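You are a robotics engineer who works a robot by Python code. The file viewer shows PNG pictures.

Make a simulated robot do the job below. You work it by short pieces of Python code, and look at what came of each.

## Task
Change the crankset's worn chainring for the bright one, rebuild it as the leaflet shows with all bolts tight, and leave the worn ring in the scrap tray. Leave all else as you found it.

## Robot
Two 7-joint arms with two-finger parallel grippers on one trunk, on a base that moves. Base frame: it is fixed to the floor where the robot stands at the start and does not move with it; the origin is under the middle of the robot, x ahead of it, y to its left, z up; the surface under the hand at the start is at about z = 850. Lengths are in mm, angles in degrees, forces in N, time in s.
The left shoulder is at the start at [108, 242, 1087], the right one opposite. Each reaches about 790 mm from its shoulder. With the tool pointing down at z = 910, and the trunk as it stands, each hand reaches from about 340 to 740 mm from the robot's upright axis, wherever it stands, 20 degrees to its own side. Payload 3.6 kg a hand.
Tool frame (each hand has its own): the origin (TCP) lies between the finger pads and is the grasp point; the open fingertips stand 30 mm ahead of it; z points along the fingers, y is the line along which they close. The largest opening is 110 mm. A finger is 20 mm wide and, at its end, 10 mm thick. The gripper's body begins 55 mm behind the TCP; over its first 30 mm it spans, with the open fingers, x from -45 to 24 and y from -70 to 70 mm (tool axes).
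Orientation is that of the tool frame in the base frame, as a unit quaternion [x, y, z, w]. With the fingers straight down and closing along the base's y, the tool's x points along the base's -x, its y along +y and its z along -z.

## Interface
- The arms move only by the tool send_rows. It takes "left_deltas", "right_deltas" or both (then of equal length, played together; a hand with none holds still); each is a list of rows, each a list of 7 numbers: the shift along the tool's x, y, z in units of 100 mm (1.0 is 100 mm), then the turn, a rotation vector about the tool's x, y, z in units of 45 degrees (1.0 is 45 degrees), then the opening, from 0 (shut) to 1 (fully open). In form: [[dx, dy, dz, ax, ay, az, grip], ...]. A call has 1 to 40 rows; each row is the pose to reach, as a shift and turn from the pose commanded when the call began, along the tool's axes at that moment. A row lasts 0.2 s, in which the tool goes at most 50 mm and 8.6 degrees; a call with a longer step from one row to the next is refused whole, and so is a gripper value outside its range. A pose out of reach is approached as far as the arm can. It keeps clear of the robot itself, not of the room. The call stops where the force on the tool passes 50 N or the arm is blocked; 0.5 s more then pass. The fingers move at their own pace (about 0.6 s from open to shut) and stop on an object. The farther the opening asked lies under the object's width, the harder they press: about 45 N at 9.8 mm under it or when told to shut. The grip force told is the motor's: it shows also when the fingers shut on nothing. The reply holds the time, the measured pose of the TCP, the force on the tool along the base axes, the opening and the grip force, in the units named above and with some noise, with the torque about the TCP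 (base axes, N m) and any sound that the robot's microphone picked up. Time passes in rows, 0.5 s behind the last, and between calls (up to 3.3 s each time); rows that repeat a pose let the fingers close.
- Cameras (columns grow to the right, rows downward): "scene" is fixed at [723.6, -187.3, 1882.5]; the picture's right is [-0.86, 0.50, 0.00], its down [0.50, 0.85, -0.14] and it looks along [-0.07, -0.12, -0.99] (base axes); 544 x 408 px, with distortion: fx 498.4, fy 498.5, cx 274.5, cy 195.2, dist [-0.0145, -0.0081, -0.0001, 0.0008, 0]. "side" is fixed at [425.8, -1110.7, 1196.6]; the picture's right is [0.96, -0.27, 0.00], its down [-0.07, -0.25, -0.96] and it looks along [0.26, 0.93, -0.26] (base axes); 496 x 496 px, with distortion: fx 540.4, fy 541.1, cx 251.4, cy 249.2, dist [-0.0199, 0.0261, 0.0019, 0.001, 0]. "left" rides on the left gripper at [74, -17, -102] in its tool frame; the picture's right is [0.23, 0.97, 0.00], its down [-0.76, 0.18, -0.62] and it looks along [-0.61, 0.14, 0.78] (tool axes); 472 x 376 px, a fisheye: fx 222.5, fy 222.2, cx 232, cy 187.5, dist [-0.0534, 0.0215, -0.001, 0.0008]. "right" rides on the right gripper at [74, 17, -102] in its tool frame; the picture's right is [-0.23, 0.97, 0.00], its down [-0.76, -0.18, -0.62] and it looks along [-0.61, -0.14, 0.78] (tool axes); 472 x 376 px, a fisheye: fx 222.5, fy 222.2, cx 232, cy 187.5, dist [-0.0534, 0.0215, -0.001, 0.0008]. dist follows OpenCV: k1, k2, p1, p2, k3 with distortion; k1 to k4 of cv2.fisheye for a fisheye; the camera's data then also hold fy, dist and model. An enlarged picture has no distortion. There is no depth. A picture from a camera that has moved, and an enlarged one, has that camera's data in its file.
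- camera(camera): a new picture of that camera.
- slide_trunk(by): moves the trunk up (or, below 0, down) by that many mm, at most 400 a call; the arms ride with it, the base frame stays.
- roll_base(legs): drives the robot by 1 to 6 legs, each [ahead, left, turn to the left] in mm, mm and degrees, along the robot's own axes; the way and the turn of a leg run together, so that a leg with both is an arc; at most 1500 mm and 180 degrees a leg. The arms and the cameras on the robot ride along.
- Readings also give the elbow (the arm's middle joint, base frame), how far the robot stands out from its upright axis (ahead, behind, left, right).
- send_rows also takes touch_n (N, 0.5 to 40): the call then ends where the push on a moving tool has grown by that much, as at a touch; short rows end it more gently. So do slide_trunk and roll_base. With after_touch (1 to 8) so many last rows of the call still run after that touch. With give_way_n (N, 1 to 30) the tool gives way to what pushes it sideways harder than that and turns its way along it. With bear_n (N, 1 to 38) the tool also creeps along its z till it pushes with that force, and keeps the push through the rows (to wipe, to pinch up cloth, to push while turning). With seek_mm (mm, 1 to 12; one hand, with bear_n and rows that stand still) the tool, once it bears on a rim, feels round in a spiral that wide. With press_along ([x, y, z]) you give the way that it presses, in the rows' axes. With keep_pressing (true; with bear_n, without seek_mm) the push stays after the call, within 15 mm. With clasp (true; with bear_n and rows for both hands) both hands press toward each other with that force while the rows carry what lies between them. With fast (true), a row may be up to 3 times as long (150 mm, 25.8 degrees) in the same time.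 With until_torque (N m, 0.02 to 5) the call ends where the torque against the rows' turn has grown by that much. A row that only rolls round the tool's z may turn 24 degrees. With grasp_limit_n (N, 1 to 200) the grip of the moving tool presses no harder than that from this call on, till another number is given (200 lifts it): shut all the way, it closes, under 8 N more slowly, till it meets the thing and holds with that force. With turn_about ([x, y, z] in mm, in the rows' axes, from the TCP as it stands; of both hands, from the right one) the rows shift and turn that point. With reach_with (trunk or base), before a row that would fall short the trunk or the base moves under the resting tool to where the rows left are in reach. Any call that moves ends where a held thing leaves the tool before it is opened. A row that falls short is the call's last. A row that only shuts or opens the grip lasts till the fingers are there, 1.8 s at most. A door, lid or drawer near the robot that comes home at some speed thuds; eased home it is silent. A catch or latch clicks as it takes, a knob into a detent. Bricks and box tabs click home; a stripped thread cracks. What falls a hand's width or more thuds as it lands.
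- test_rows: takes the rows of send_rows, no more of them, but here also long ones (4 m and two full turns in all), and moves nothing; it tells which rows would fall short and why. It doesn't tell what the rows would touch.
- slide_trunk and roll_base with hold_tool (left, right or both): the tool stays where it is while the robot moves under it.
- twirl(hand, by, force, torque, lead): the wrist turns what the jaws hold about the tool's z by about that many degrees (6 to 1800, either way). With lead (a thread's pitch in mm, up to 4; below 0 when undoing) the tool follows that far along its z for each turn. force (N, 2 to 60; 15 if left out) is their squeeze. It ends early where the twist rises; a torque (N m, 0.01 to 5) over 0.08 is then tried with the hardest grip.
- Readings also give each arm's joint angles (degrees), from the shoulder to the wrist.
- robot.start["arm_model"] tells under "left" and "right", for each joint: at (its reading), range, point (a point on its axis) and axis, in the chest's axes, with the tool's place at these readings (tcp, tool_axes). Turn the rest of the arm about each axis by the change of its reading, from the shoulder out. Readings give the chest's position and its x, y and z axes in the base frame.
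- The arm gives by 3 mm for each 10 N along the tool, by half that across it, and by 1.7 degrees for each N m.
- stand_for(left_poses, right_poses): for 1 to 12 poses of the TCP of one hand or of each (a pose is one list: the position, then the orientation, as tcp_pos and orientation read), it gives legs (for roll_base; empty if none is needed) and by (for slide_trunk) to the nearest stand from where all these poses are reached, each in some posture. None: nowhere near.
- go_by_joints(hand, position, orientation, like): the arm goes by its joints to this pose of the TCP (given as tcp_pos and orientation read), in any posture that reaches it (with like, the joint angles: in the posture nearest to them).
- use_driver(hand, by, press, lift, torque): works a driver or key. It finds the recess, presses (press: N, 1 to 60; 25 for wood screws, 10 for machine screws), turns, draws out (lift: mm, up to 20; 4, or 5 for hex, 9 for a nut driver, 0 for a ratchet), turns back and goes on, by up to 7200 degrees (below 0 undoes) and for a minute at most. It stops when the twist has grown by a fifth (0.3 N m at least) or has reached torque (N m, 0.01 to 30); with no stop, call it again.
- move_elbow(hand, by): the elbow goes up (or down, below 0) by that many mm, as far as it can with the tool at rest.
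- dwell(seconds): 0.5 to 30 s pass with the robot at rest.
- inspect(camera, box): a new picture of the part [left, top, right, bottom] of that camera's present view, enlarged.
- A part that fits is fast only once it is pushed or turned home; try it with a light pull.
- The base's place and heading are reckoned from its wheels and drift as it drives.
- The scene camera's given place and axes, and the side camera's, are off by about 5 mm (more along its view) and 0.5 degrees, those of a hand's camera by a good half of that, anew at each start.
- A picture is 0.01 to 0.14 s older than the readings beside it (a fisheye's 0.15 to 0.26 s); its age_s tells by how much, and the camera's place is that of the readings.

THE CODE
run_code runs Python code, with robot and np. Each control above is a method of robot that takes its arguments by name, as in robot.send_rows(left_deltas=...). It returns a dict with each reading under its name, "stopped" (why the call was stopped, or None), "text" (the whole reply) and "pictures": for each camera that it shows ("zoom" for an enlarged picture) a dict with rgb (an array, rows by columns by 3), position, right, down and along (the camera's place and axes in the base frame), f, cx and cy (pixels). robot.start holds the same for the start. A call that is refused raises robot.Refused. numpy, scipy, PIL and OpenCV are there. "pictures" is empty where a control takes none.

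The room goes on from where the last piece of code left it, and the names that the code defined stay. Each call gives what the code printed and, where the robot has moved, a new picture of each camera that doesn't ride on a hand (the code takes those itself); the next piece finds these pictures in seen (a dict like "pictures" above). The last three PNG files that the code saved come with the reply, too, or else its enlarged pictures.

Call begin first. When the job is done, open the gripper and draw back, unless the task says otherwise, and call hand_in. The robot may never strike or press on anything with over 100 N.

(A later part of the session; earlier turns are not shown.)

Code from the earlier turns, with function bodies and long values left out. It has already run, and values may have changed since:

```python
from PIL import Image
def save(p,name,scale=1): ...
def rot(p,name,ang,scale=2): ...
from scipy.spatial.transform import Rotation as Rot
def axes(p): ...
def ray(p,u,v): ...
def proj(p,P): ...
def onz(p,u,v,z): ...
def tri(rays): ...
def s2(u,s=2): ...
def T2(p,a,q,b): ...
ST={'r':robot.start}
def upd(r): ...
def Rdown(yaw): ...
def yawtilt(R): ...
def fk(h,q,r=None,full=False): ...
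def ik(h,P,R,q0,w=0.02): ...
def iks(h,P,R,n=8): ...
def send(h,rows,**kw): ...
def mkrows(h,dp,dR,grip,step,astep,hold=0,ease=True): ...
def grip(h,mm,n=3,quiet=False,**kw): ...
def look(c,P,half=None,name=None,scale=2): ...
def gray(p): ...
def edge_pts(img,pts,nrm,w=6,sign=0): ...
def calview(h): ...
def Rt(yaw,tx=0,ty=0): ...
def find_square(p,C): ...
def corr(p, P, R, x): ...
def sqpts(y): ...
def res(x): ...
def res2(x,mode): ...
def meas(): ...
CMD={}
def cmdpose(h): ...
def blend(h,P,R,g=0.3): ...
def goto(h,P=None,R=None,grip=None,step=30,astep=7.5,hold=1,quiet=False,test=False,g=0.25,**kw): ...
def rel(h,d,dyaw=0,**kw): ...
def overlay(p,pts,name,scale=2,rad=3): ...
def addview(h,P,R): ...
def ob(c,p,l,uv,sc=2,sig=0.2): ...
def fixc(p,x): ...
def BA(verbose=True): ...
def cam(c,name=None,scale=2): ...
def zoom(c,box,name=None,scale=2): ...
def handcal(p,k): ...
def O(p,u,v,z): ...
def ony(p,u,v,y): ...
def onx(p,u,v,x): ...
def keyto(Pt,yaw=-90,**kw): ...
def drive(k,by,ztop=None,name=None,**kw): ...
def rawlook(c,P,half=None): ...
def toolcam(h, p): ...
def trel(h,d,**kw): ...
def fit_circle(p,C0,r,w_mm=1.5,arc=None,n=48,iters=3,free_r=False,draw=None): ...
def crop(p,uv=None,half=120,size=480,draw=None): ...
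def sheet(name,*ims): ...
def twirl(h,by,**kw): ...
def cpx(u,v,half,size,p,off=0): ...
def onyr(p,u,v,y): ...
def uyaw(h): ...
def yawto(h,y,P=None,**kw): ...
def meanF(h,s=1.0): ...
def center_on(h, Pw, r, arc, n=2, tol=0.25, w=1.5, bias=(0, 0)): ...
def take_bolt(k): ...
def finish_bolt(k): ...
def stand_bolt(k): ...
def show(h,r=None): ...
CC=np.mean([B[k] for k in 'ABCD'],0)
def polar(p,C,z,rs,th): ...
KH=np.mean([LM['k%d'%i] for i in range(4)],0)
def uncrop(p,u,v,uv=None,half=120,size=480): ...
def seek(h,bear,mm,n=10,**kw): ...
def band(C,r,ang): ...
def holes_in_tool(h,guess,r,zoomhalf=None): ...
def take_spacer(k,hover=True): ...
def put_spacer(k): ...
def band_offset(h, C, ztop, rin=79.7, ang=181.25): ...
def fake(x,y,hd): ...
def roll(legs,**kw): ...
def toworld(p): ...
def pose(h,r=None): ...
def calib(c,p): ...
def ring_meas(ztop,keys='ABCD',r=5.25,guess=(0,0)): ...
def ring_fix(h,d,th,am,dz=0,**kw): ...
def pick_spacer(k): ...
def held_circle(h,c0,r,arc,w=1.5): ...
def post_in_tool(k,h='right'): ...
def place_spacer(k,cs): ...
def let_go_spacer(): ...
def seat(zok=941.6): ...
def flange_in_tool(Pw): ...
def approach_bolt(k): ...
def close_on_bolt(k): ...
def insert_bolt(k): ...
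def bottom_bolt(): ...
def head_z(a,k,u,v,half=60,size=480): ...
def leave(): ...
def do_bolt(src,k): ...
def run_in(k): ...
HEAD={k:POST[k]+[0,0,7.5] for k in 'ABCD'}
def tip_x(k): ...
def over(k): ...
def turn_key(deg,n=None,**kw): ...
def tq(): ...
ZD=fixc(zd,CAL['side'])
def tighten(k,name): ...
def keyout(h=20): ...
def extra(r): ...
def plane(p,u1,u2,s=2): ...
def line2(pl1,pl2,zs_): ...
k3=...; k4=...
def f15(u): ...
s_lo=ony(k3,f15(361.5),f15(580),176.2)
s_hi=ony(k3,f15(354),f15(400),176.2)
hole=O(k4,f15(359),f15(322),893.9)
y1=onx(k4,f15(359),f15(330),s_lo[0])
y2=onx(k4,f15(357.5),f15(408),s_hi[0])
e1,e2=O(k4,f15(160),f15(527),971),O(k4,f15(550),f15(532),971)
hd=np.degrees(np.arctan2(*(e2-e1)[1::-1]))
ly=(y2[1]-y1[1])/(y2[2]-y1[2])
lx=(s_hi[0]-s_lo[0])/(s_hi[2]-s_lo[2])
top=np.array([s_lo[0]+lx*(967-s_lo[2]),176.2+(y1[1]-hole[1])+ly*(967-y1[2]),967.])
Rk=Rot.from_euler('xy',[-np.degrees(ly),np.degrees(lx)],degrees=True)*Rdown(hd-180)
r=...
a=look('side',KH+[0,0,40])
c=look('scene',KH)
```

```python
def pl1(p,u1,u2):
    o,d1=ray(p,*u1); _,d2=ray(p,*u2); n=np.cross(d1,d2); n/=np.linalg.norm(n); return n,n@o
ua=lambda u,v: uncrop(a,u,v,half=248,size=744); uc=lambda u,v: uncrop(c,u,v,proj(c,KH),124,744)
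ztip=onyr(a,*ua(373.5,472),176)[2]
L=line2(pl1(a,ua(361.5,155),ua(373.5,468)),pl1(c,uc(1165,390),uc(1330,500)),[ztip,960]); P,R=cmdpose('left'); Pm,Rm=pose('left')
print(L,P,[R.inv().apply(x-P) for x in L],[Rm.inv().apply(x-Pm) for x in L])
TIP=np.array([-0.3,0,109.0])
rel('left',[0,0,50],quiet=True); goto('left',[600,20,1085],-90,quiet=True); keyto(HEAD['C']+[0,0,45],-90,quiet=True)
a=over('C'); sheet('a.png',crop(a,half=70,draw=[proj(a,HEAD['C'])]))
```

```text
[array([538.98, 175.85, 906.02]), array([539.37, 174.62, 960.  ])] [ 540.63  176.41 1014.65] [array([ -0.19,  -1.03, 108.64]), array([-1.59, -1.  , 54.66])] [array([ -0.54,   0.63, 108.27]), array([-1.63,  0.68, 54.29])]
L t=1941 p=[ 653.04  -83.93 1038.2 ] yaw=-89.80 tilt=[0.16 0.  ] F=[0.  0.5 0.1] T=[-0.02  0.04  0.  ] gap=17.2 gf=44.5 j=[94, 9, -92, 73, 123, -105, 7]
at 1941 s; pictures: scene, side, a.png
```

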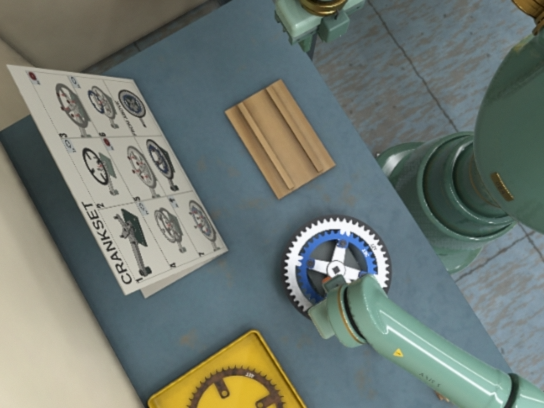

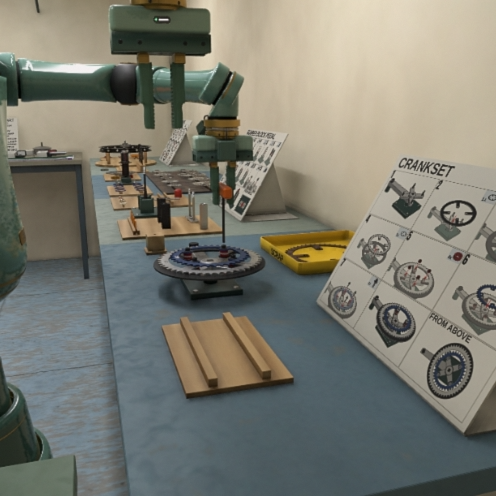

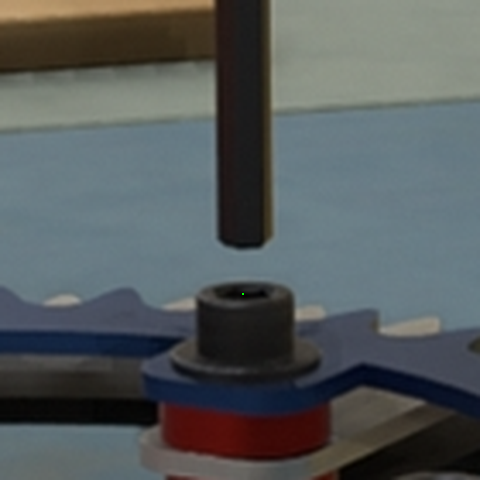

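```python
def drive_tight(k):
    r=upd(robot.use_driver(hand='left',by=720,press=10,lift=5)); print(k,r['text'].split('chest axes')[1].split('\n',1)[-1].replace('\n',' | ')); show('left'); CMD['left']=pose('left')
    b=look('side',HEAD[k]+[0,0,5]); return r,np.hstack([crop(b,proj(b,HEAD[k]),half=40,size=400,draw=[proj(b,HEAD[k])]),crop(ZD,proj(ZD,HEAD[k]),half=40,size=400,draw=[proj(ZD,HEAD[k])])])
def safe_out():
    for i in range(4):
        t=tq(); F=np.array(ST['r']['left_mean force']); print('   torque',round(t,2),'F',F)
        if abs(t)>0.06: turn_key(-np.sign(t)*1.2)
        r=rel('left',[np.clip(F[0]*0.2,-.6,.6),np.clip(F[1]*0.2,-.6,.6),8],step=0.7,touch_n=7,hold=0)
        if not r['stopped']:
            r=rel('left',[0,0,14],step=3,touch_n=7,quiet=True)
            if not r['stopped']: yawto('left',-90); return True
    return False
r,im=drive_tight('C'); Image.fromarray(im).save('a.png')
if 'grown' in str(r['stopped']): print('out',safe_out())
```

```text
C stops so far: 1, the hardest at 51 N | turned: 208.0 | stopped: the twist has grown
L t=1982 p=[ 653.84  -83.23 1028.  ] yaw=-90.20 tilt=[-0.4   0.24] F=[-0.6  1.7  0.1] T=[-0.01  0.06  0.04] gap=17.2 gf=44.4 j=[92, 8, -92, 71, 122, -105, 6] STOP=the twist has grown
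   torque 0.09 F [-0.52  0.79  1.63]
L t=1986 p=[ 654.14  -83.23 1028.1 ] yaw=-89.07 tilt=[-0.49  0.32] F=[ 0.  -0.8 -2.4] T=[-0.08  0.02  0.03] gap=17.2 gf=44.5 j=[92, 8, -92, 71, 122, -105, 6] STOP=stopped in row 7 (left hand): the force on the tool changed by as much as was asked
   torque 0.02 F [ 0.22 -0.17 -1.72]
L t=1990 p=[ 654.14  -83.13 1028.1 ] yaw=-89.07 tilt=[-0.49  0.32] F=[-1.3 -0.6 -2.3] T=[-0.05  0.04  0.02] gap=17.2 gf=44.6 j=[92, 8, -92, 71, 122, -105, 6] STOP=stopped in row 8 (left hand): the force on the tool changed by as much as was asked
   torque 0.03 F [-1.01  0.16 -1.82]
L t=1993 p=[ 654.44  -83.83 1028.7 ] yaw=-89.07 tilt=[-0.49  0.32] F=[ 0.3 -0.2 -1.7] T=[-0.08  0.02  0.1 ] gap=17.2 gf=44.4 j=[92, 8, -92, 71, 122, -105, 6] STOP=stopped in row 7 (left hand): the force on the tool changed by as much as was asked
   torque 0.05 F [-0.61 -0.53 -1.56]
L t=1996 p=[ 654.34  -84.13 1028.7 ] yaw=-89.07 tilt=[-0.33  0.32] F=[ 1.2  1.3 -2. ] T=[ 0.03 -0.04  0.09] gap=17.2 gf=44.4 j=[92, 8, -92, 71, 122, -105, 7] STOP=stopped in row 6 (left hand): the force on the tool changed by as much as was asked
out False
at 1996 s; pictures: scene, side, a.png
```

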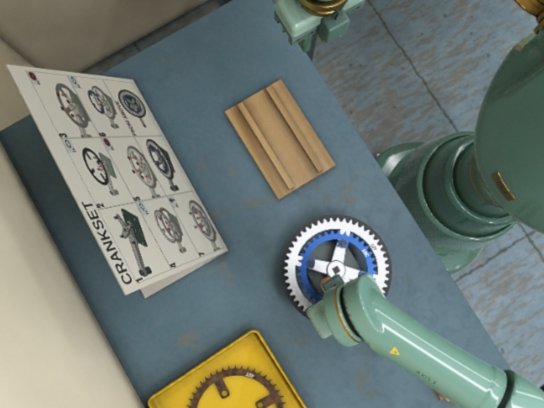

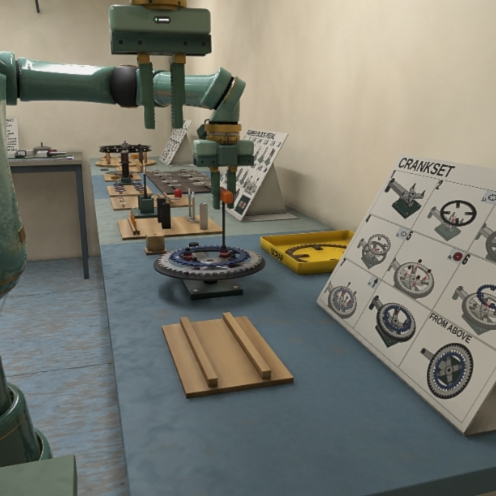

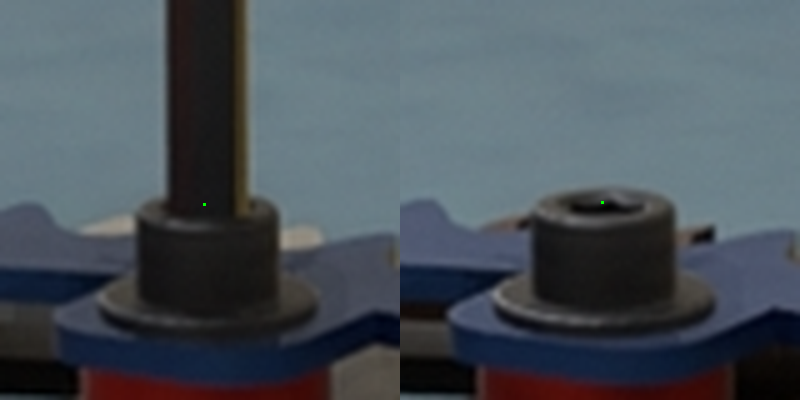

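```python
def safe_out(first=3.0):
    for i in range(5):
        turn_key(-(first if i==0 else 1.5)); t=tq(); F=np.array(ST['r']['left_mean force']); print('   torque',round(t,2),'F',F,'yaw',round(yawtilt(pose('left')[1])[0],1))
        if t<-0.07: turn_key(1.5); print('   back flank')
        r=rel('left',[0,0,8],step=0.7,touch_n=7,hold=0)
        if not r['stopped']:
            r=rel('left',[0,0,14],step=3,touch_n=7,quiet=True)
            if not r['stopped']: yawto('left',-90); return True
        if t<-0.07: break
    return False
print(safe_out(2.0))
a=look('side',HEAD['C']+[0,0,5]); sheet('a.png',crop(a,half=100,draw=[proj(a,HEAD['C'])]))
```

```text
torque 0.01 F [-0.29  0.34 -0.87] yaw -87.3
L t=2002 p=[ 653.04  -83.13 1038.6 ] yaw=-87.28 tilt=[-0.09  0.24] F=[-0.1 -0.7 -0.7] T=[-0.01 -0.02  0.  ] gap=17.2 gf=45.0 j=[94, 9, -92, 72, 123, -106, 9]
L t=2004 p=[ 654.33  -85.93 1051.9 ] yaw=-89.55 tilt=[-0.16  0.32] F=[-0.6  0.  -0.5] T=[0.03 0.   0.  ] gap=17.2 gf=44.4 j=[95, 8, -92, 71, 124, -108, 8]
True
at 2004 s; pictures: scene, side, a.png
```

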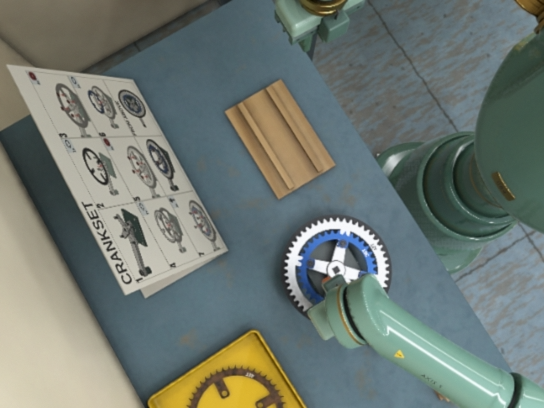

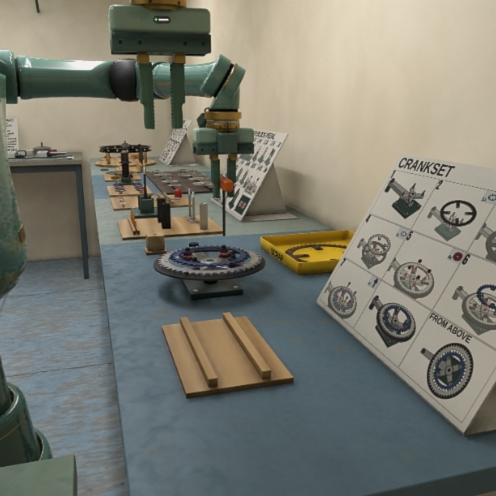

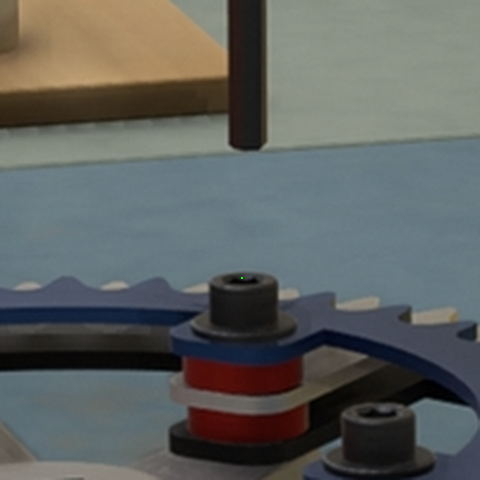

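```python
print(HEAD, pose('left'))
```

```text
{'A': array([ 580.83, -160.34,  923.8 ]), 'B': array([579.22, -86.74, 923.8 ]), 'C': array([652.82, -85.14, 923.8 ]), 'D': array([ 654.42, -158.73,  923.8 ])} (array([ 654.33,  -85.93, 1051.9 ]), Rotation.from_matrix(array([[-0.01,  1.  , -0.  ],
                            [ 1.  ,  0.01,  0.01],
                            [ 0.01, -0.  , -1.  ]])))
at 2004 s; pictures: none, as the robot has not moved
```

```python
keyto(HEAD['C']+[0,0,25],-90,quiet=True)
keyto(HEAD['B']+[0,0,25],-90,quiet=True,step=20)
a=over('B')
s=look('scene',HEAD['B'])
sheet('o.png',crop(a,proj(a,HEAD['B']+[0,0,3]),half=60,size=500,draw=[proj(a,HEAD['B']),proj(a,HEAD['B']+[0,0,5])]), s['rgb'])
```

```text
L t=2009 p=[ 578.52  -87.37 1038.8 ] yaw=-89.88 tilt=[-0.08  0.41] F=[ 0.6  0.6 -1.1] T=[-0.01 -0.02 -0.01] gap=17.2 gf=44.9 j=[95, 14, -95, 93, 122, -103, 21]
Traceback (most recent call last):
  File "code114", line 5, in <module>
    sheet('o.png',crop(a,proj(a,HEAD['B']+[0,0,3]),half=60,size=500,draw=[proj(a,HEAD['B']),proj(a,HEAD['B']+[0,0,5])]), s['rgb'])
    ~~~~~^^^^^^^^^^^^^^^^^^^^^^^^^^^^^^^^^^^^^^^^^^^^^^^^^^^^^^^^^^^^^^^^^^^^^^^^^^^^^^^^^^^^^^^^^^^^^^^^^^^^^^^^^^^^^^^^^^^^^^^^^
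  File "code33", line 23, in sheet
    def sheet(name,*ims): Image.fromarray(np.hstack(ims)).save(name)
                                          ~~~~~~~~~^^^^^
ValueError: all the input array dimensions except for the concatenation axis must match exactly, but along dimension 0, the array at index 0 has size 500 and the array at index 1 has size 410
at 2009 s; pictures: scene, side, 1441_zoom.png, 1443_zoom.png
```

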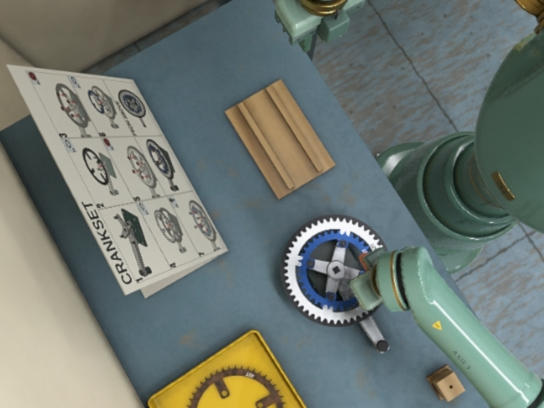

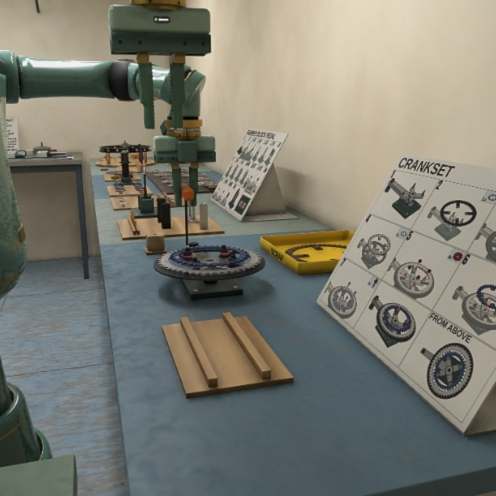

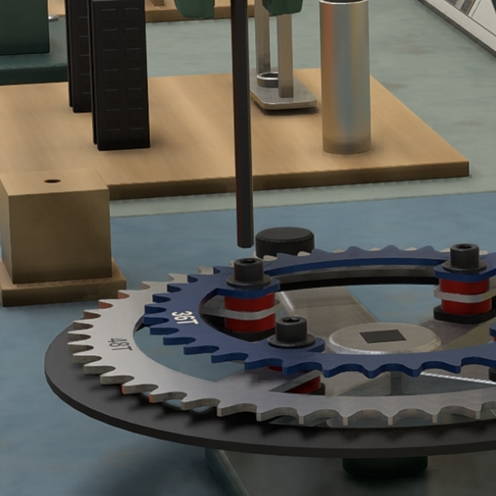

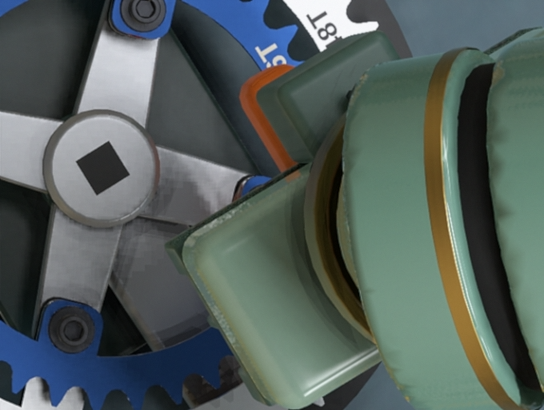

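```python
r,im=drive_tight('B'); print(r['stopped']); sheet('t.png',im)
```

```text
B stops so far: 1, the hardest at 51 N | turned: 0.0 | stopped: the bit has found no recess
L t=2072 p=[ 577.91  -91.56 1034.3 ] yaw=-108.34 tilt=[0.49 1.48] F=[ 0.7  0.6 -0.8] T=[ 0.   -0.01  0.03] gap=17.2 gf=44.3 j=[97, 13, -98, 92, 122, -101, 2] STOP=the bit has found no recess
the bit has found no recess
at 2072 s; pictures: scene, side, t.png
```

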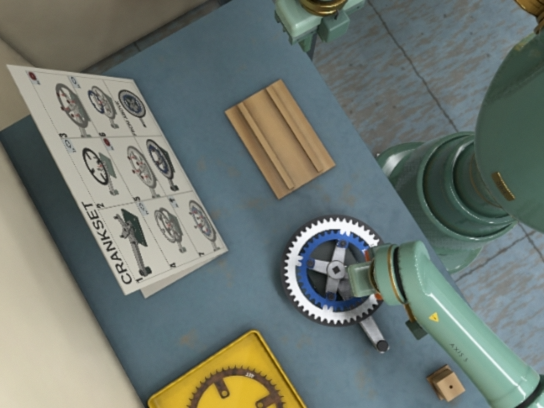

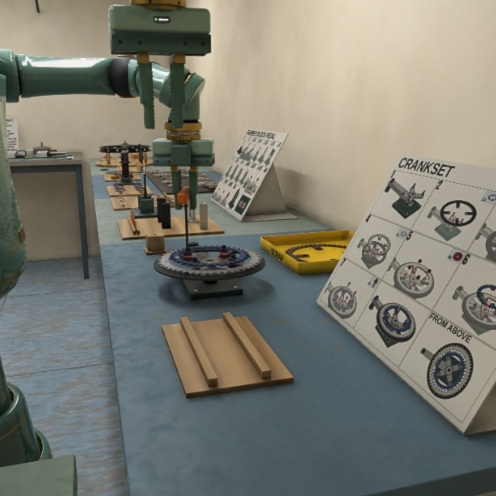

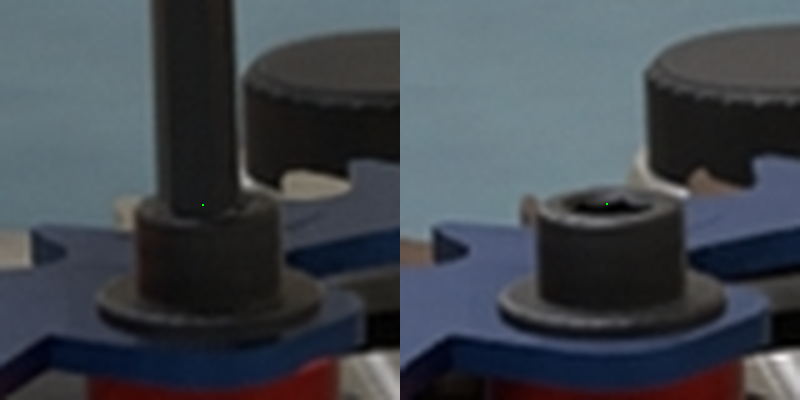

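```python
r=rel('left',[0,0,8],step=1,touch_n=7)
if not r['stopped']:
    keyto(HEAD['B']+[0,0,25],-108,quiet=True,step=5)
    yawto('left',-90)
    keyto(HEAD['B']+[-20,110,40],-90,step=20,hold=2)
    s=look('scene',CC if len(CC)==3 else np.r_[CC,920])
    ims=[crop(s,proj(s,HEAD[k]),half=30,size=300,draw=[proj(s,HEAD[k])]) for k in 'ABCD']
    sheet('o.png',*ims)
```

```text
L t=2074 p=[ 576.21  -91.26 1040.7 ] yaw=-108.34 tilt=[0.49 1.48] F=[ 0.3 -0.5 -0.5] T=[ 0.01 -0.02  0.01] gap=17.2 gf=44.1 j=[98, 13, -98, 93, 123, -102, 3]
L t=2077 p=[ 578.72  -87.17 1057.6 ] yaw=-90.20 tilt=[-0.08  0.24] F=[ 0.   0.8 -0.1] T=[0.   0.03 0.02] gap=17.2 gf=44.2 j=[102, 14, -100, 93, 126, -98, 18]
L t=2079 p=[ 558.81   23.3  1071.8 ] yaw=-89.79 tilt=[0.16 0.16] F=[-0.1  0.7 -1.4] T=[-0.05 -0.02  0.01] gap=17.2 gf=44.1 j=[105, 34, -100, 110, 126, -100, 15]
at 2079 s; pictures: scene, side, o.png
```

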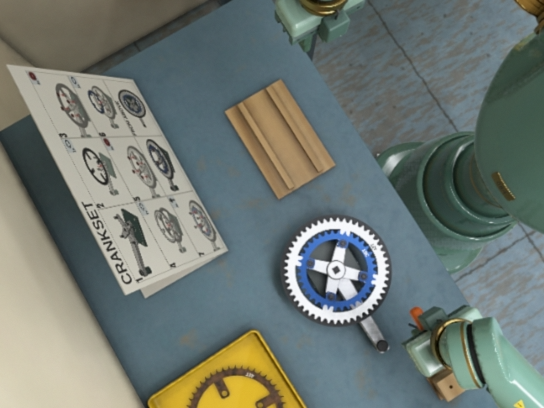

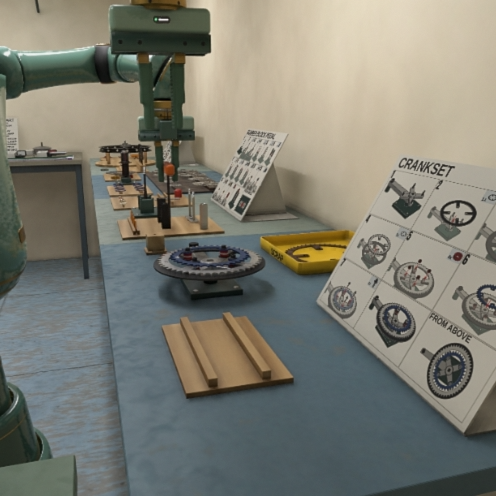

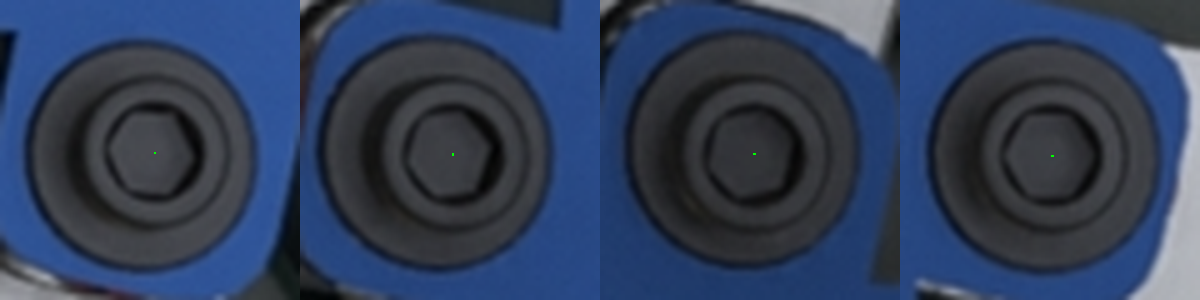

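```python
p,R=pose('left'); T=p+R.apply(TIP)
l=look('left',T); sd=look('side',T); sc=look('scene',T)
pts=[p+R.apply([TIP[0],TIP[1],z]) for z in (109,90,70,50)]
sheet('o.png',crop(l,proj(l,T),half=150,size=500,draw=[proj(l,q) for q in pts]),crop(sd,proj(sd,T),half=150,size=500,draw=[proj(sd,q) for q in pts]),crop(sc,proj(sc,T),half=150,size=500,draw=[proj(sc,q) for q in pts]))
```

```text
at 2079 s; pictures: o.png
```

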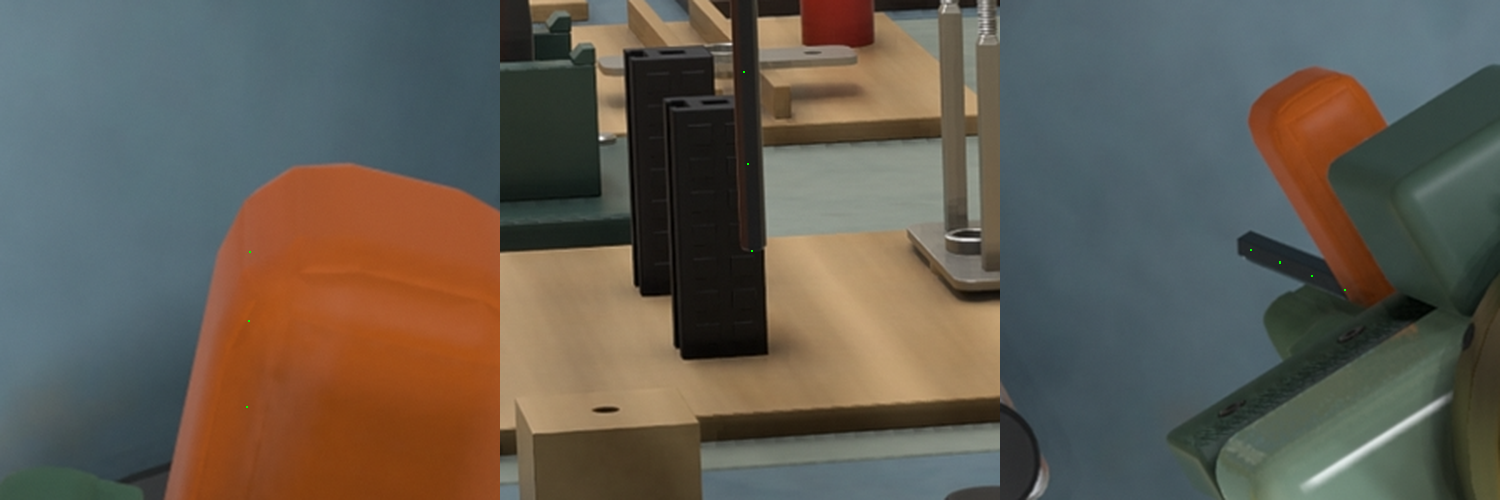

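```python
ps=[]
for i in range(6):
    r=upd(robot.dwell(seconds=0.5)); ps.append(pose('left'))
p=np.mean([q[0] for q in ps],0); R=Rot.concatenate([q[1] for q in ps]).mean(); print(p,yawtilt(R))
T=p+R.apply(TIP); print(T)
pts=[p+R.apply([TIP[0],TIP[1],z]) for z in (109,100,90,70,50)]
sd=look('side',T); sc=look('scene',T)
sheet('o.png',crop(sd,proj(sd,T),half=40,size=640,draw=[proj(sd,q) for q in pts]),crop(sc,proj(sc,T),half=40,size=640,draw=[proj(sc,q) for q in pts]))
```

```text
[ 558.81   23.2  1071.78] (np.float64(-89.82181435044835), array([0.23, 0.09]))
[559.25  23.08 962.78]
at 2082 s; pictures: scene, side, o.png
```

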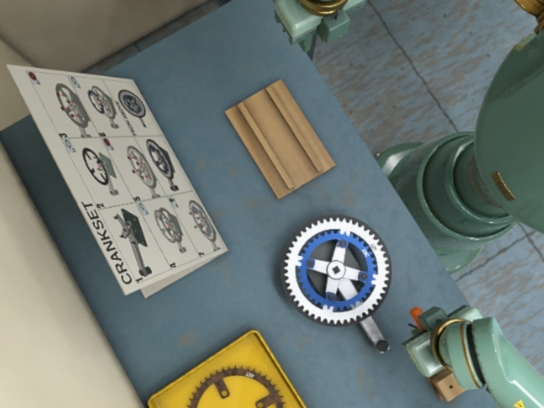

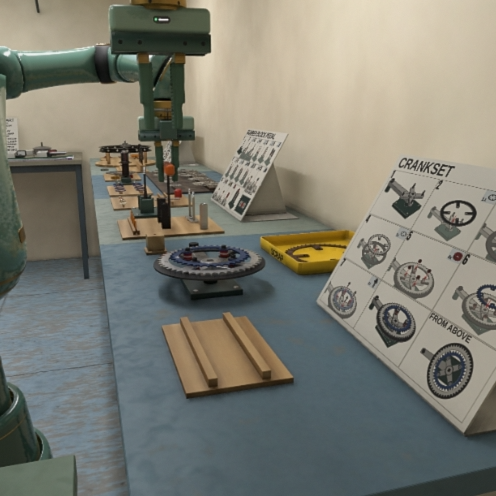

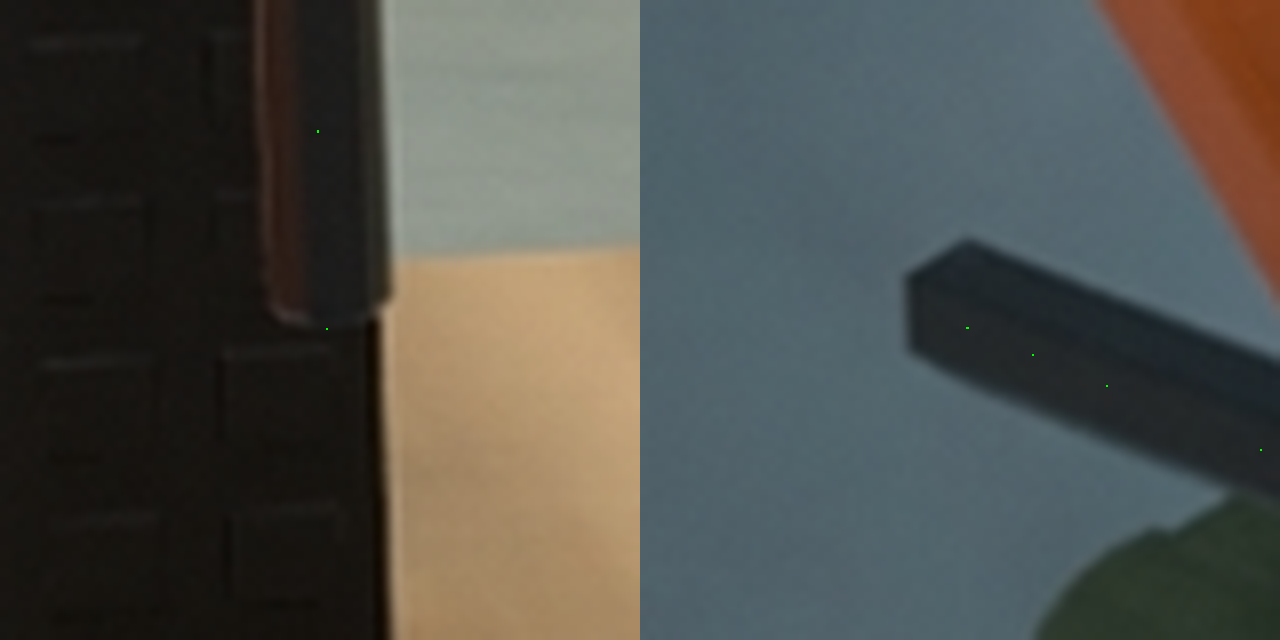

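```python
from scipy.ndimage import map_coordinates
def ortho(p,P,half=8,n=320):
    g=np.linspace(-half,half,n); X,Y=np.meshgrid(g,-g)
    # local affine
    u0=np.array(proj(p,P)); ux=np.array(proj(p,P+[1,0,0]))-u0; uy=np.array(proj(p,P+[0,1,0]))-u0
    U=u0[0]+X*ux[0]+Y*uy[0]; V=u0[1]+X*ux[1]+Y*uy[1]
    return np.stack([map_coordinates(p['rgb'][...,c].astype(float),[V,U],order=3) for c in range(3)],-1)
def hexfit(k,n=3):
    ims=[ortho(look('scene',HEAD[k]),HEAD[k]) for i in range(n)]; im=np.mean(ims,0); g=im.mean(-1)
    from scipy.ndimage import gaussian_filter
    g=gaussian_filter(g,2); best=None; s=319/16
    for a in np.arange(0,60,1.):
        for cx in np.arange(-0.6,0.61,0.15):
            for cy in np.arange(-0.6,0.61,0.15):
                ang=np.radians(a+30+60*np.arange(6))[:,None]; t=np.linspace(-1.3,1.3,9)[None]
                def samp(r):
                    x=cx+r*np.cos(ang)-t*np.sin(ang); y=cy+r*np.sin(ang)+t*np.cos(ang)
                    return map_coordinates(g,[(8-y)*s,(x+8)*s],order=1).mean()
                v=samp(3.05)-samp(2.45)
                if best is None or v>best[0]: best=(v,a,cx,cy)
    v,a,cx,cy=best
    I=Image.fromarray(np.clip(im*2.2,0,255).astype('uint8')); from PIL import ImageDraw; d=ImageDraw.Draw(I)
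    for i in range(6):
        x=cx+3.2*np.cos(np.radians(a+60*i)); y=cy+3.2*np.sin(np.radians(a+60*i)); u,w=(x+8)*s,(8-y)*s; d.ellipse([u-1.5,w-1.5,u+1.5,w+1.5],fill=(0,255,0))
    return best,np.array(I)
HX={}; ims=[]
for k in 'ABCD':
    b,im=hexfit(k); HX[k]=b; ims.append(im); print(k,np.round(b,2))
sheet('o.png',*ims)
print([ (j.get('range')) for j in robot.start['arm_model']['left']['joints']] if 'joints' in robot.start['arm_model']['left'] else robot.start['arm_model']['left'])
```

```text
A [12.95 18.   -0.6   0.  ]
B [10.57  6.   -0.6   0.3 ]
C [11.36 51.   -0.45  0.45]
D [10.93 14.   -0.6   0.15]
{'at': [133.31, 31.5, -92.89, 118.31, 152.48, -108.54, 120.83], 'range': [[-66.0, 170.0], [-23.0, 147.0], [-147.0, 147.0], [2.0, 144.0], [-164.0, 164.0], [-164.0, 164.0], [-172.0, 172.0]], 'point': [[19.3, 173.8, 0.1], [19.3, 241.8, 0.1], [77.4, 290.7, 54.9], [224.8, 380.0, 192.1], [253.0, 289.7, 212.1], [266.8, 94.4, 213.2], [280.3, 94.4, 159.9]], 'axis': [[0.0, -1.0, 0.0001], [-0.6864, 0.0001, 0.7272], [-0.6201, -0.5225, -0.5852], [0.6664, 0.043, -0.7444], [-0.0705, 0.9975, -0.0056], [-0.844, 0.4434, 0.3018], [-0.2462, -0.0002, 0.9692]], 'slides': [False, False, False, False, False, False, False], 'tcp': [313.6, 94.4, 29.0], 'tool_axes': [[-0.9692, -0.0003, -0.2462], [-0.0003, 1.0, 0.0001], [0.2462, 0.0002, -0.9692]]}
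at 2082 s; pictures: o.png
```

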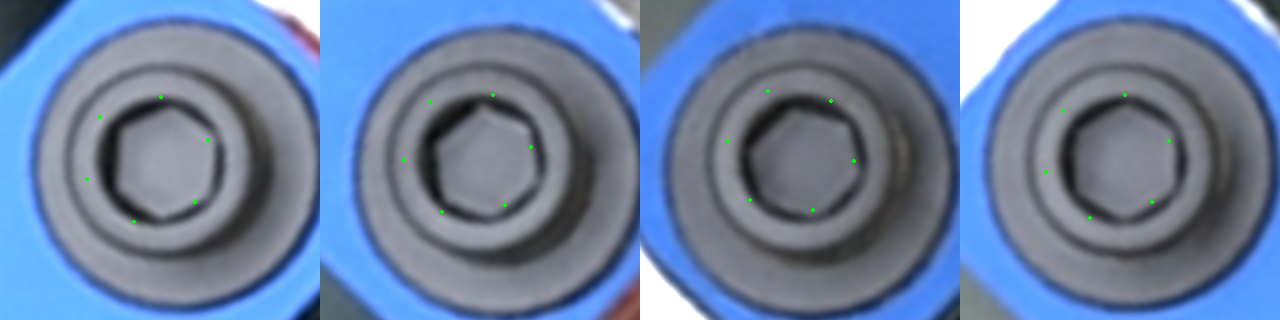

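```python
TIP=np.array([-0.9,-0.1,108.6])
for k in 'ABCD': HEAD[k]=HEAD[k]+[0.25,0,0]
def mpose(n=4):
    ps=[]
    for i in range(n):
        upd(robot.dwell(seconds=0.5)); ps.append(pose('left'))
    p=np.mean([q[0] for q in ps],0); R=Rot.concatenate([q[1] for q in ps]).mean(); return p,R
def over2(k,yaw):
    keyto(HEAD[k]+[0,0,25],yaw,hold=2,quiet=True,step=20); keyto(HEAD[k]+[0,0,10],yaw,hold=2,quiet=True); keyto(HEAD[k]+[0,0,4],yaw,hold=2,quiet=True)
    p,R=mpose(); T=p+R.apply(TIP); print('tip-head',T-HEAD[k],yawtilt(R))
    a=look('side',HEAD[k]+[0,0,5]); return crop(a,proj(a,HEAD[k]+[0,0,2]),half=40,size=480,draw=[proj(a,HEAD[k]),proj(a,T)])
sheet('o.png',over2('B',-57))
```

```text
tip-head [-0.14  0.71  3.9 ] (np.float64(-56.917989773993575), array([0.16, 0.05]))
at 2088 s; pictures: scene, side, o.png
```

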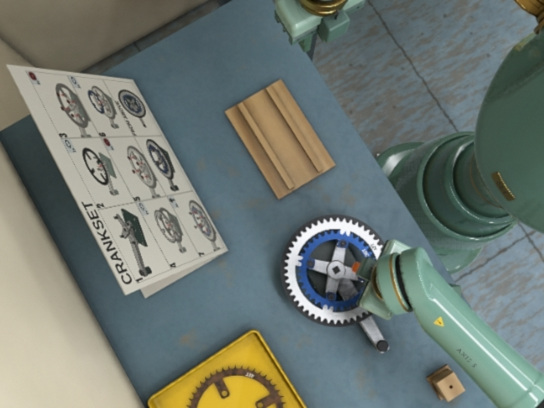

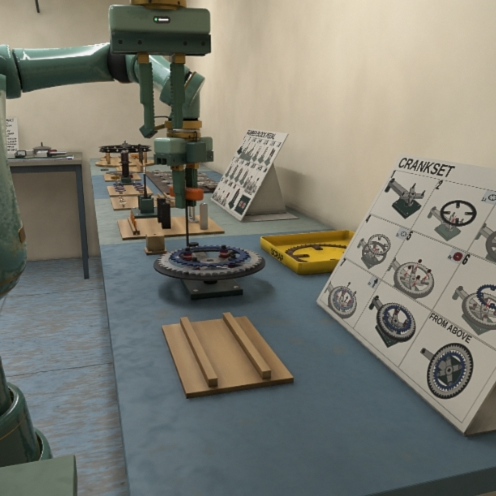

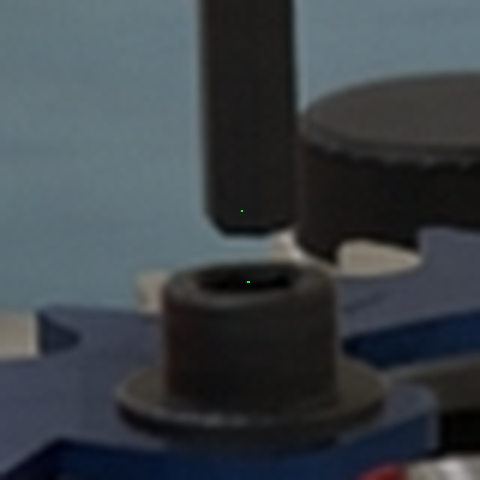

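```python
r,im=drive_tight('B'); print(r['stopped']); sheet('t.png',im)
```

```text
B stops so far: 1, the hardest at 51 N | turned: 230.0 | stopped: the twist has grown
L t=2118 p=[ 577.63  -85.06 1030.2 ] yaw=-80.22 tilt=[0.3  0.35] F=[-0.9  1.9  1.3] T=[0.01 0.08 0.06] gap=17.2 gf=44.4 j=[103, 13, -106, 93, 123, -91, 25] STOP=the twist has grown
the twist has grown
at 2118 s; pictures: scene, side, t.png
```

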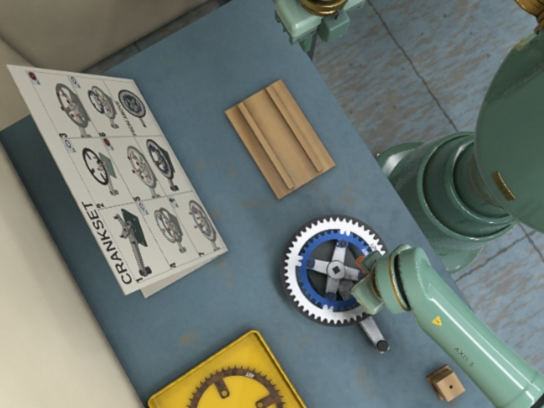

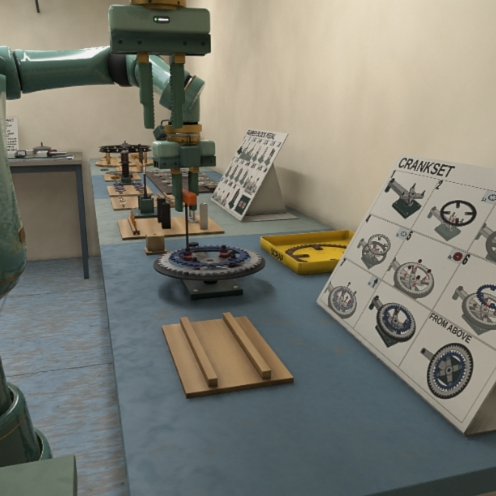

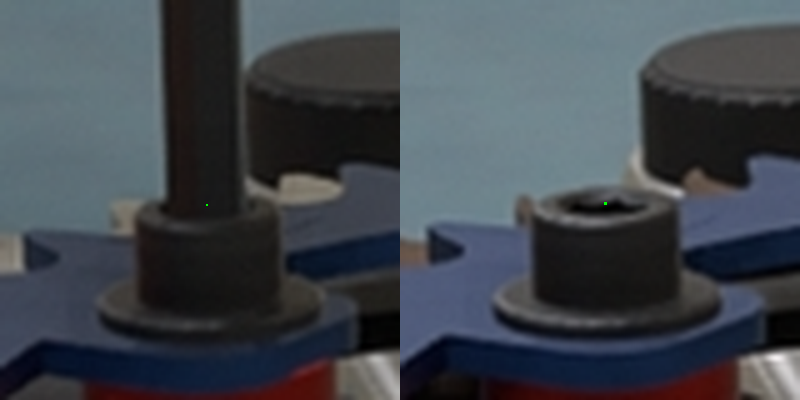

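```python
ok=safe_out(3.0); print(ok)
if ok:
    sheet('o.png',over2('D',-60))
```

```text
torque 0.1 F [-0.9   1.58 -1.66] yaw -76.8
L t=2123 p=[ 579.32  -87.27 1028.9 ] yaw=-76.80 tilt=[0.02 0.57] F=[-0.9  1.7 -2.7] T=[0.02 0.09 0.11] gap=17.2 gf=45.1 j=[103, 12, -106, 93, 124, -91, 28] STOP=stopped in row 8 (left hand): the force on the tool changed by as much as was asked
   torque 0.11 F [-1.14  0.68 -1.97] yaw -75.7
L t=2127 p=[ 579.33  -84.67 1028.7 ] yaw=-75.41 tilt=[-0.47  0.51] F=[-0.9  0.6 -1.6] T=[-0.02  0.12  0.09] gap=17.2 gf=44.2 j=[103, 12, -106, 92, 124, -90, 29] STOP=stopped in row 7 (left hand): the force on the tool changed by as much as was asked
   torque 0.08 F [-2.3   1.31  0.66] yaw -73.9
L t=2131 p=[ 578.63  -84.57 1028.7 ] yaw=-73.94 tilt=[0.02 0.41] F=[-0.6  0.2 -1.7] T=[-0.03  0.01  0.1 ] gap=17.2 gf=44.7 j=[103, 12, -106, 93, 124, -90, 31] STOP=stopped in row 6 (left hand): the force on the tool changed by as much as was asked
   torque 0.02 F [-0.44  0.27 -1.74] yaw -72.5
L t=2136 p=[ 577.83  -86.16 1029.3 ] yaw=-72.38 tilt=[0.36 0.3 ] F=[ 0.   0.4 -2.1] T=[-0.04 -0.03  0.02] gap=17.2 gf=44.5 j=[104, 13, -107, 94, 123, -89, 32] STOP=stopped in row 7 (left hand): the force on the tool changed by as much as was asked
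   torque 0.06 F [ 0.05  1.72 -1.58] yaw -71.2
L t=2140 p=[ 578.33  -85.66 1029.  ] yaw=-71.14 tilt=[0.32 0.05] F=[-0.5  0.7 -2.4] T=[-0.07  0.06  0.13] gap=17.2 gf=43.9 j=[104, 13, -107, 93, 124, -89, 33] STOP=stopped in row 7 (left hand): the force on the tool changed by as much as was asked
False
at 2140 s; pictures: scene, side
```

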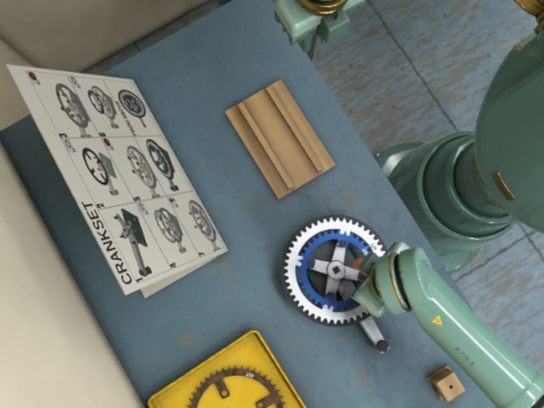

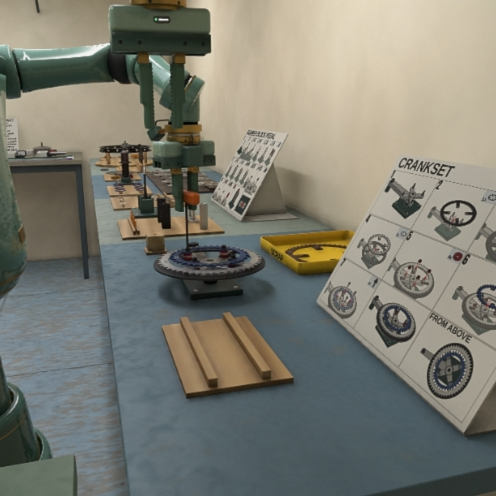

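```python
Ts=[]
for i in range(8):
    r=upd(robot.dwell(seconds=0.5)); Ts.append(r['left_torque'] if 'left_torque' in r else None)
print([k for k in r if k.startswith('left')]); print(np.array(Ts), r['left_mean force'])
p,R=mpose(); T=p+R.apply(TIP); print(p,yawtilt(R),'tip-head',T-HEAD['B'])
b=look('side',HEAD['B']+[0,0,5]); b2=look('side',HEAD['B']+[0,0,70]); l=cam('left')
sheet('t.png',crop(b,proj(b,HEAD['B']),half=40,size=496,draw=[proj(b,HEAD['B']),proj(b,T)]),b2['rgb'])
Image.fromarray(l['rgb']).resize((944,752)).save('l.png')
```

```text
['left_tcp_pos', 'left_orientation', 'left_wrist_force', 'left_mean force', 'left_torque', 'left_finger_gap', 'left_grasp_force', 'left_joint angles', 'left_elbow']
[[-0.02  0.1   0.1 ]
 [-0.04  0.1   0.15]
 [-0.04  0.09  0.16]
 [-0.07  0.05  0.15]
 [-0.06  0.12  0.13]
 [-0.05  0.13  0.16]
 [-0.07  0.12  0.08]
 [-0.06  0.11  0.12]] [-1.01, 0.48, -1.89]
[ 578.63  -85.67 1028.95] (np.float64(-70.98199849882816), array([0.13, 0.19])) tip-head [-0.39  0.55 -3.45]
at 2146 s; pictures: scene, side, t.png, l.png
```

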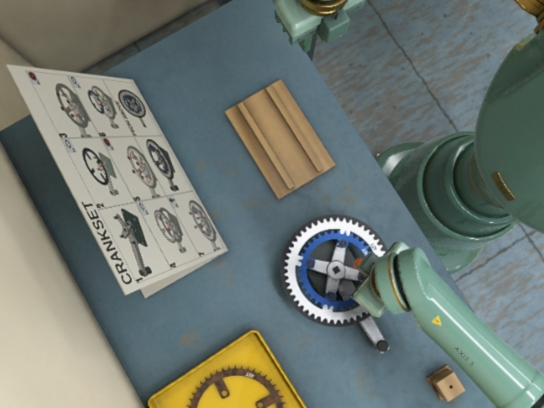

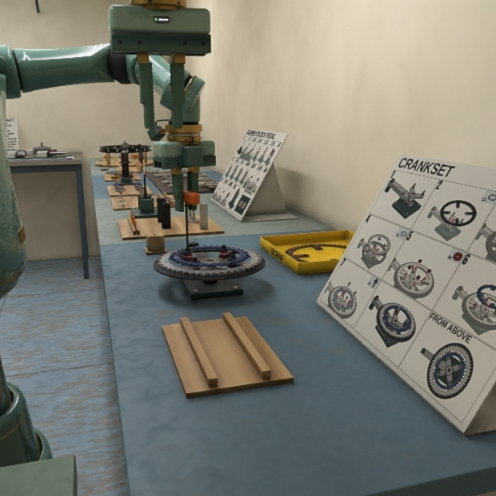

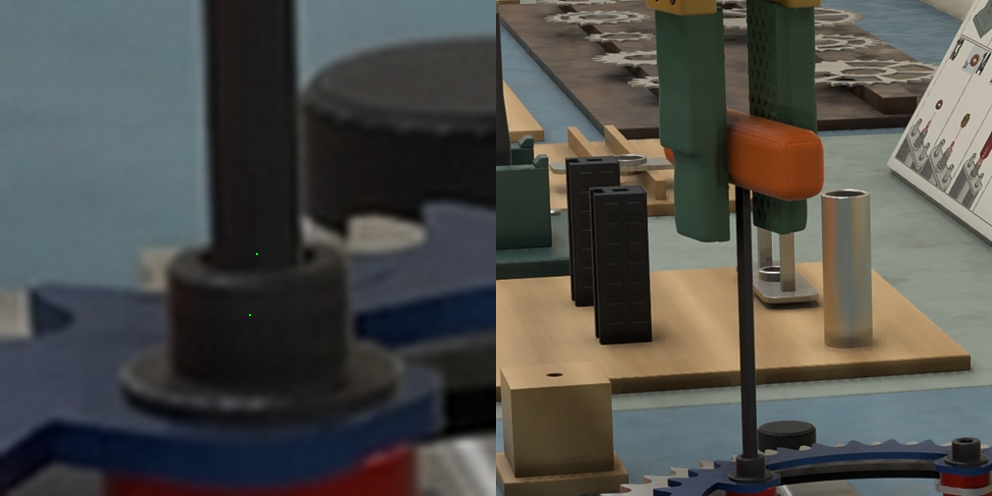

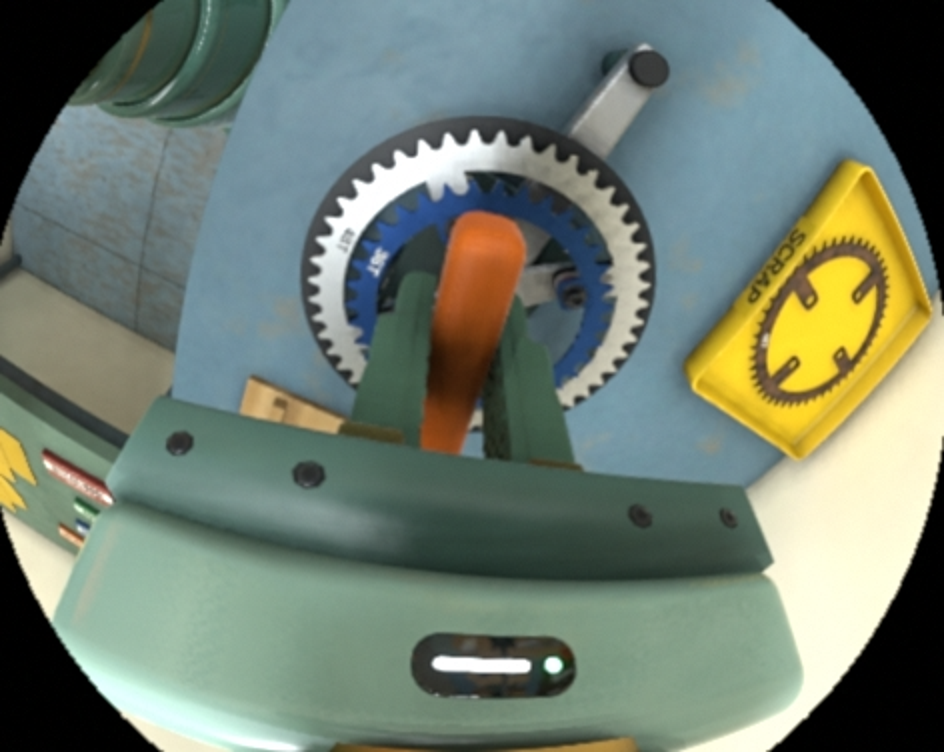

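```python
def tq3(n=5):
    T=[];F=[]
    for i in range(n): r=upd(robot.dwell(seconds=0.5)); T.append(r['left_torque']); F.append(r['left_mean force'])
    return np.round(np.mean(T,0),3),np.round(np.mean(F,0),2),round(yawtilt(pose('left')[1])[0],1)
print(tq3())
for i in range(3):
    turn_key(1.5); t=tq3(); print(t)
    if abs(t[0][2])>0.3: break
```

```text
(array([-0.06,  0.09,  0.11]), array([-1.05,  0.5 , -1.94]), np.float64(-71.1))
(array([-0.  ,  0.04,  0.12]), array([-0.55,  1.58,  1.24]), np.float64(-72.2))
(array([0.06, 0.22, 0.14]), array([-1.95,  1.58, -1.7 ]), np.float64(-74.2))
(array([0.08, 0.15, 0.12]), array([-1.68,  1.83, -1.63]), np.float64(-75.7))
at 2159 s; pictures: scene, side
```

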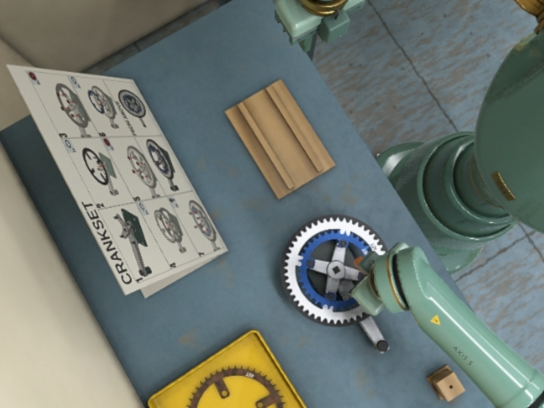

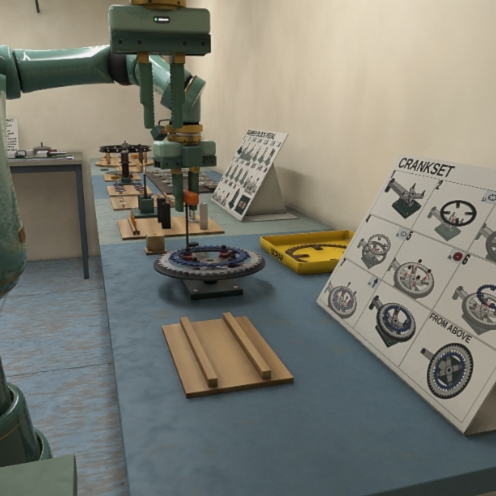

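```python
def turn_abs(yaw,n=None,hold=0,**kw):
    # turn about tool z only, from the commanded pose
    y0=yawtilt(pose('left')[1])[0]; deg=y0-yaw
    n=n or max(2,int(abs(deg)/0.7))
    rows=[[0,0,0,0,0,deg*(i+1)/n/45,0] for i in range(n)]
    r=send('left',rows+[rows[-1]]*hold,turn_about=[float(x) for x in TIP],**kw); CMD['left']=pose('left'); return r
for y in (-77.5,-79,-80.5,-82):
    r=turn_abs(y); print(y,'now',r['left_torque'],r['left_wrist_force'],r['stopped']); t=tq3(3); print('    later',t)
    if abs(t[0][2])>0.3 or abs(r['left_torque'][2])>0.35: break
```

```text
-77.5 now [0.03, 0.2, 0.27] [-0.8, 0.6, -0.8] None
    later (array([0.03, 0.15, 0.14]), array([-1.67,  1.35, -1.57]), np.float64(-77.4))
-79 now [0.01, 0.09, 0.15] [-2.2, 0.3, -1.2] None
    later (array([-0.04,  0.09,  0.14]), array([-0.72,  0.92, -1.61]), np.float64(-78.8))
-80.5 now [-0.03, 0.14, 0.23] [-0.7, 0.6, -4.0] None
    later (array([-0.03,  0.11,  0.18]), array([-1.11,  1.24, -4.8 ]), np.float64(-80.4))
-82 now [-0.02, 0.11, 0.28] [-0.6, 1.3, -2.0] None
    later (array([-0.05,  0.09,  0.16]), array([-0.63,  1.25, -1.69]), np.float64(-82.3))
at 2168 s; pictures: scene, side
```

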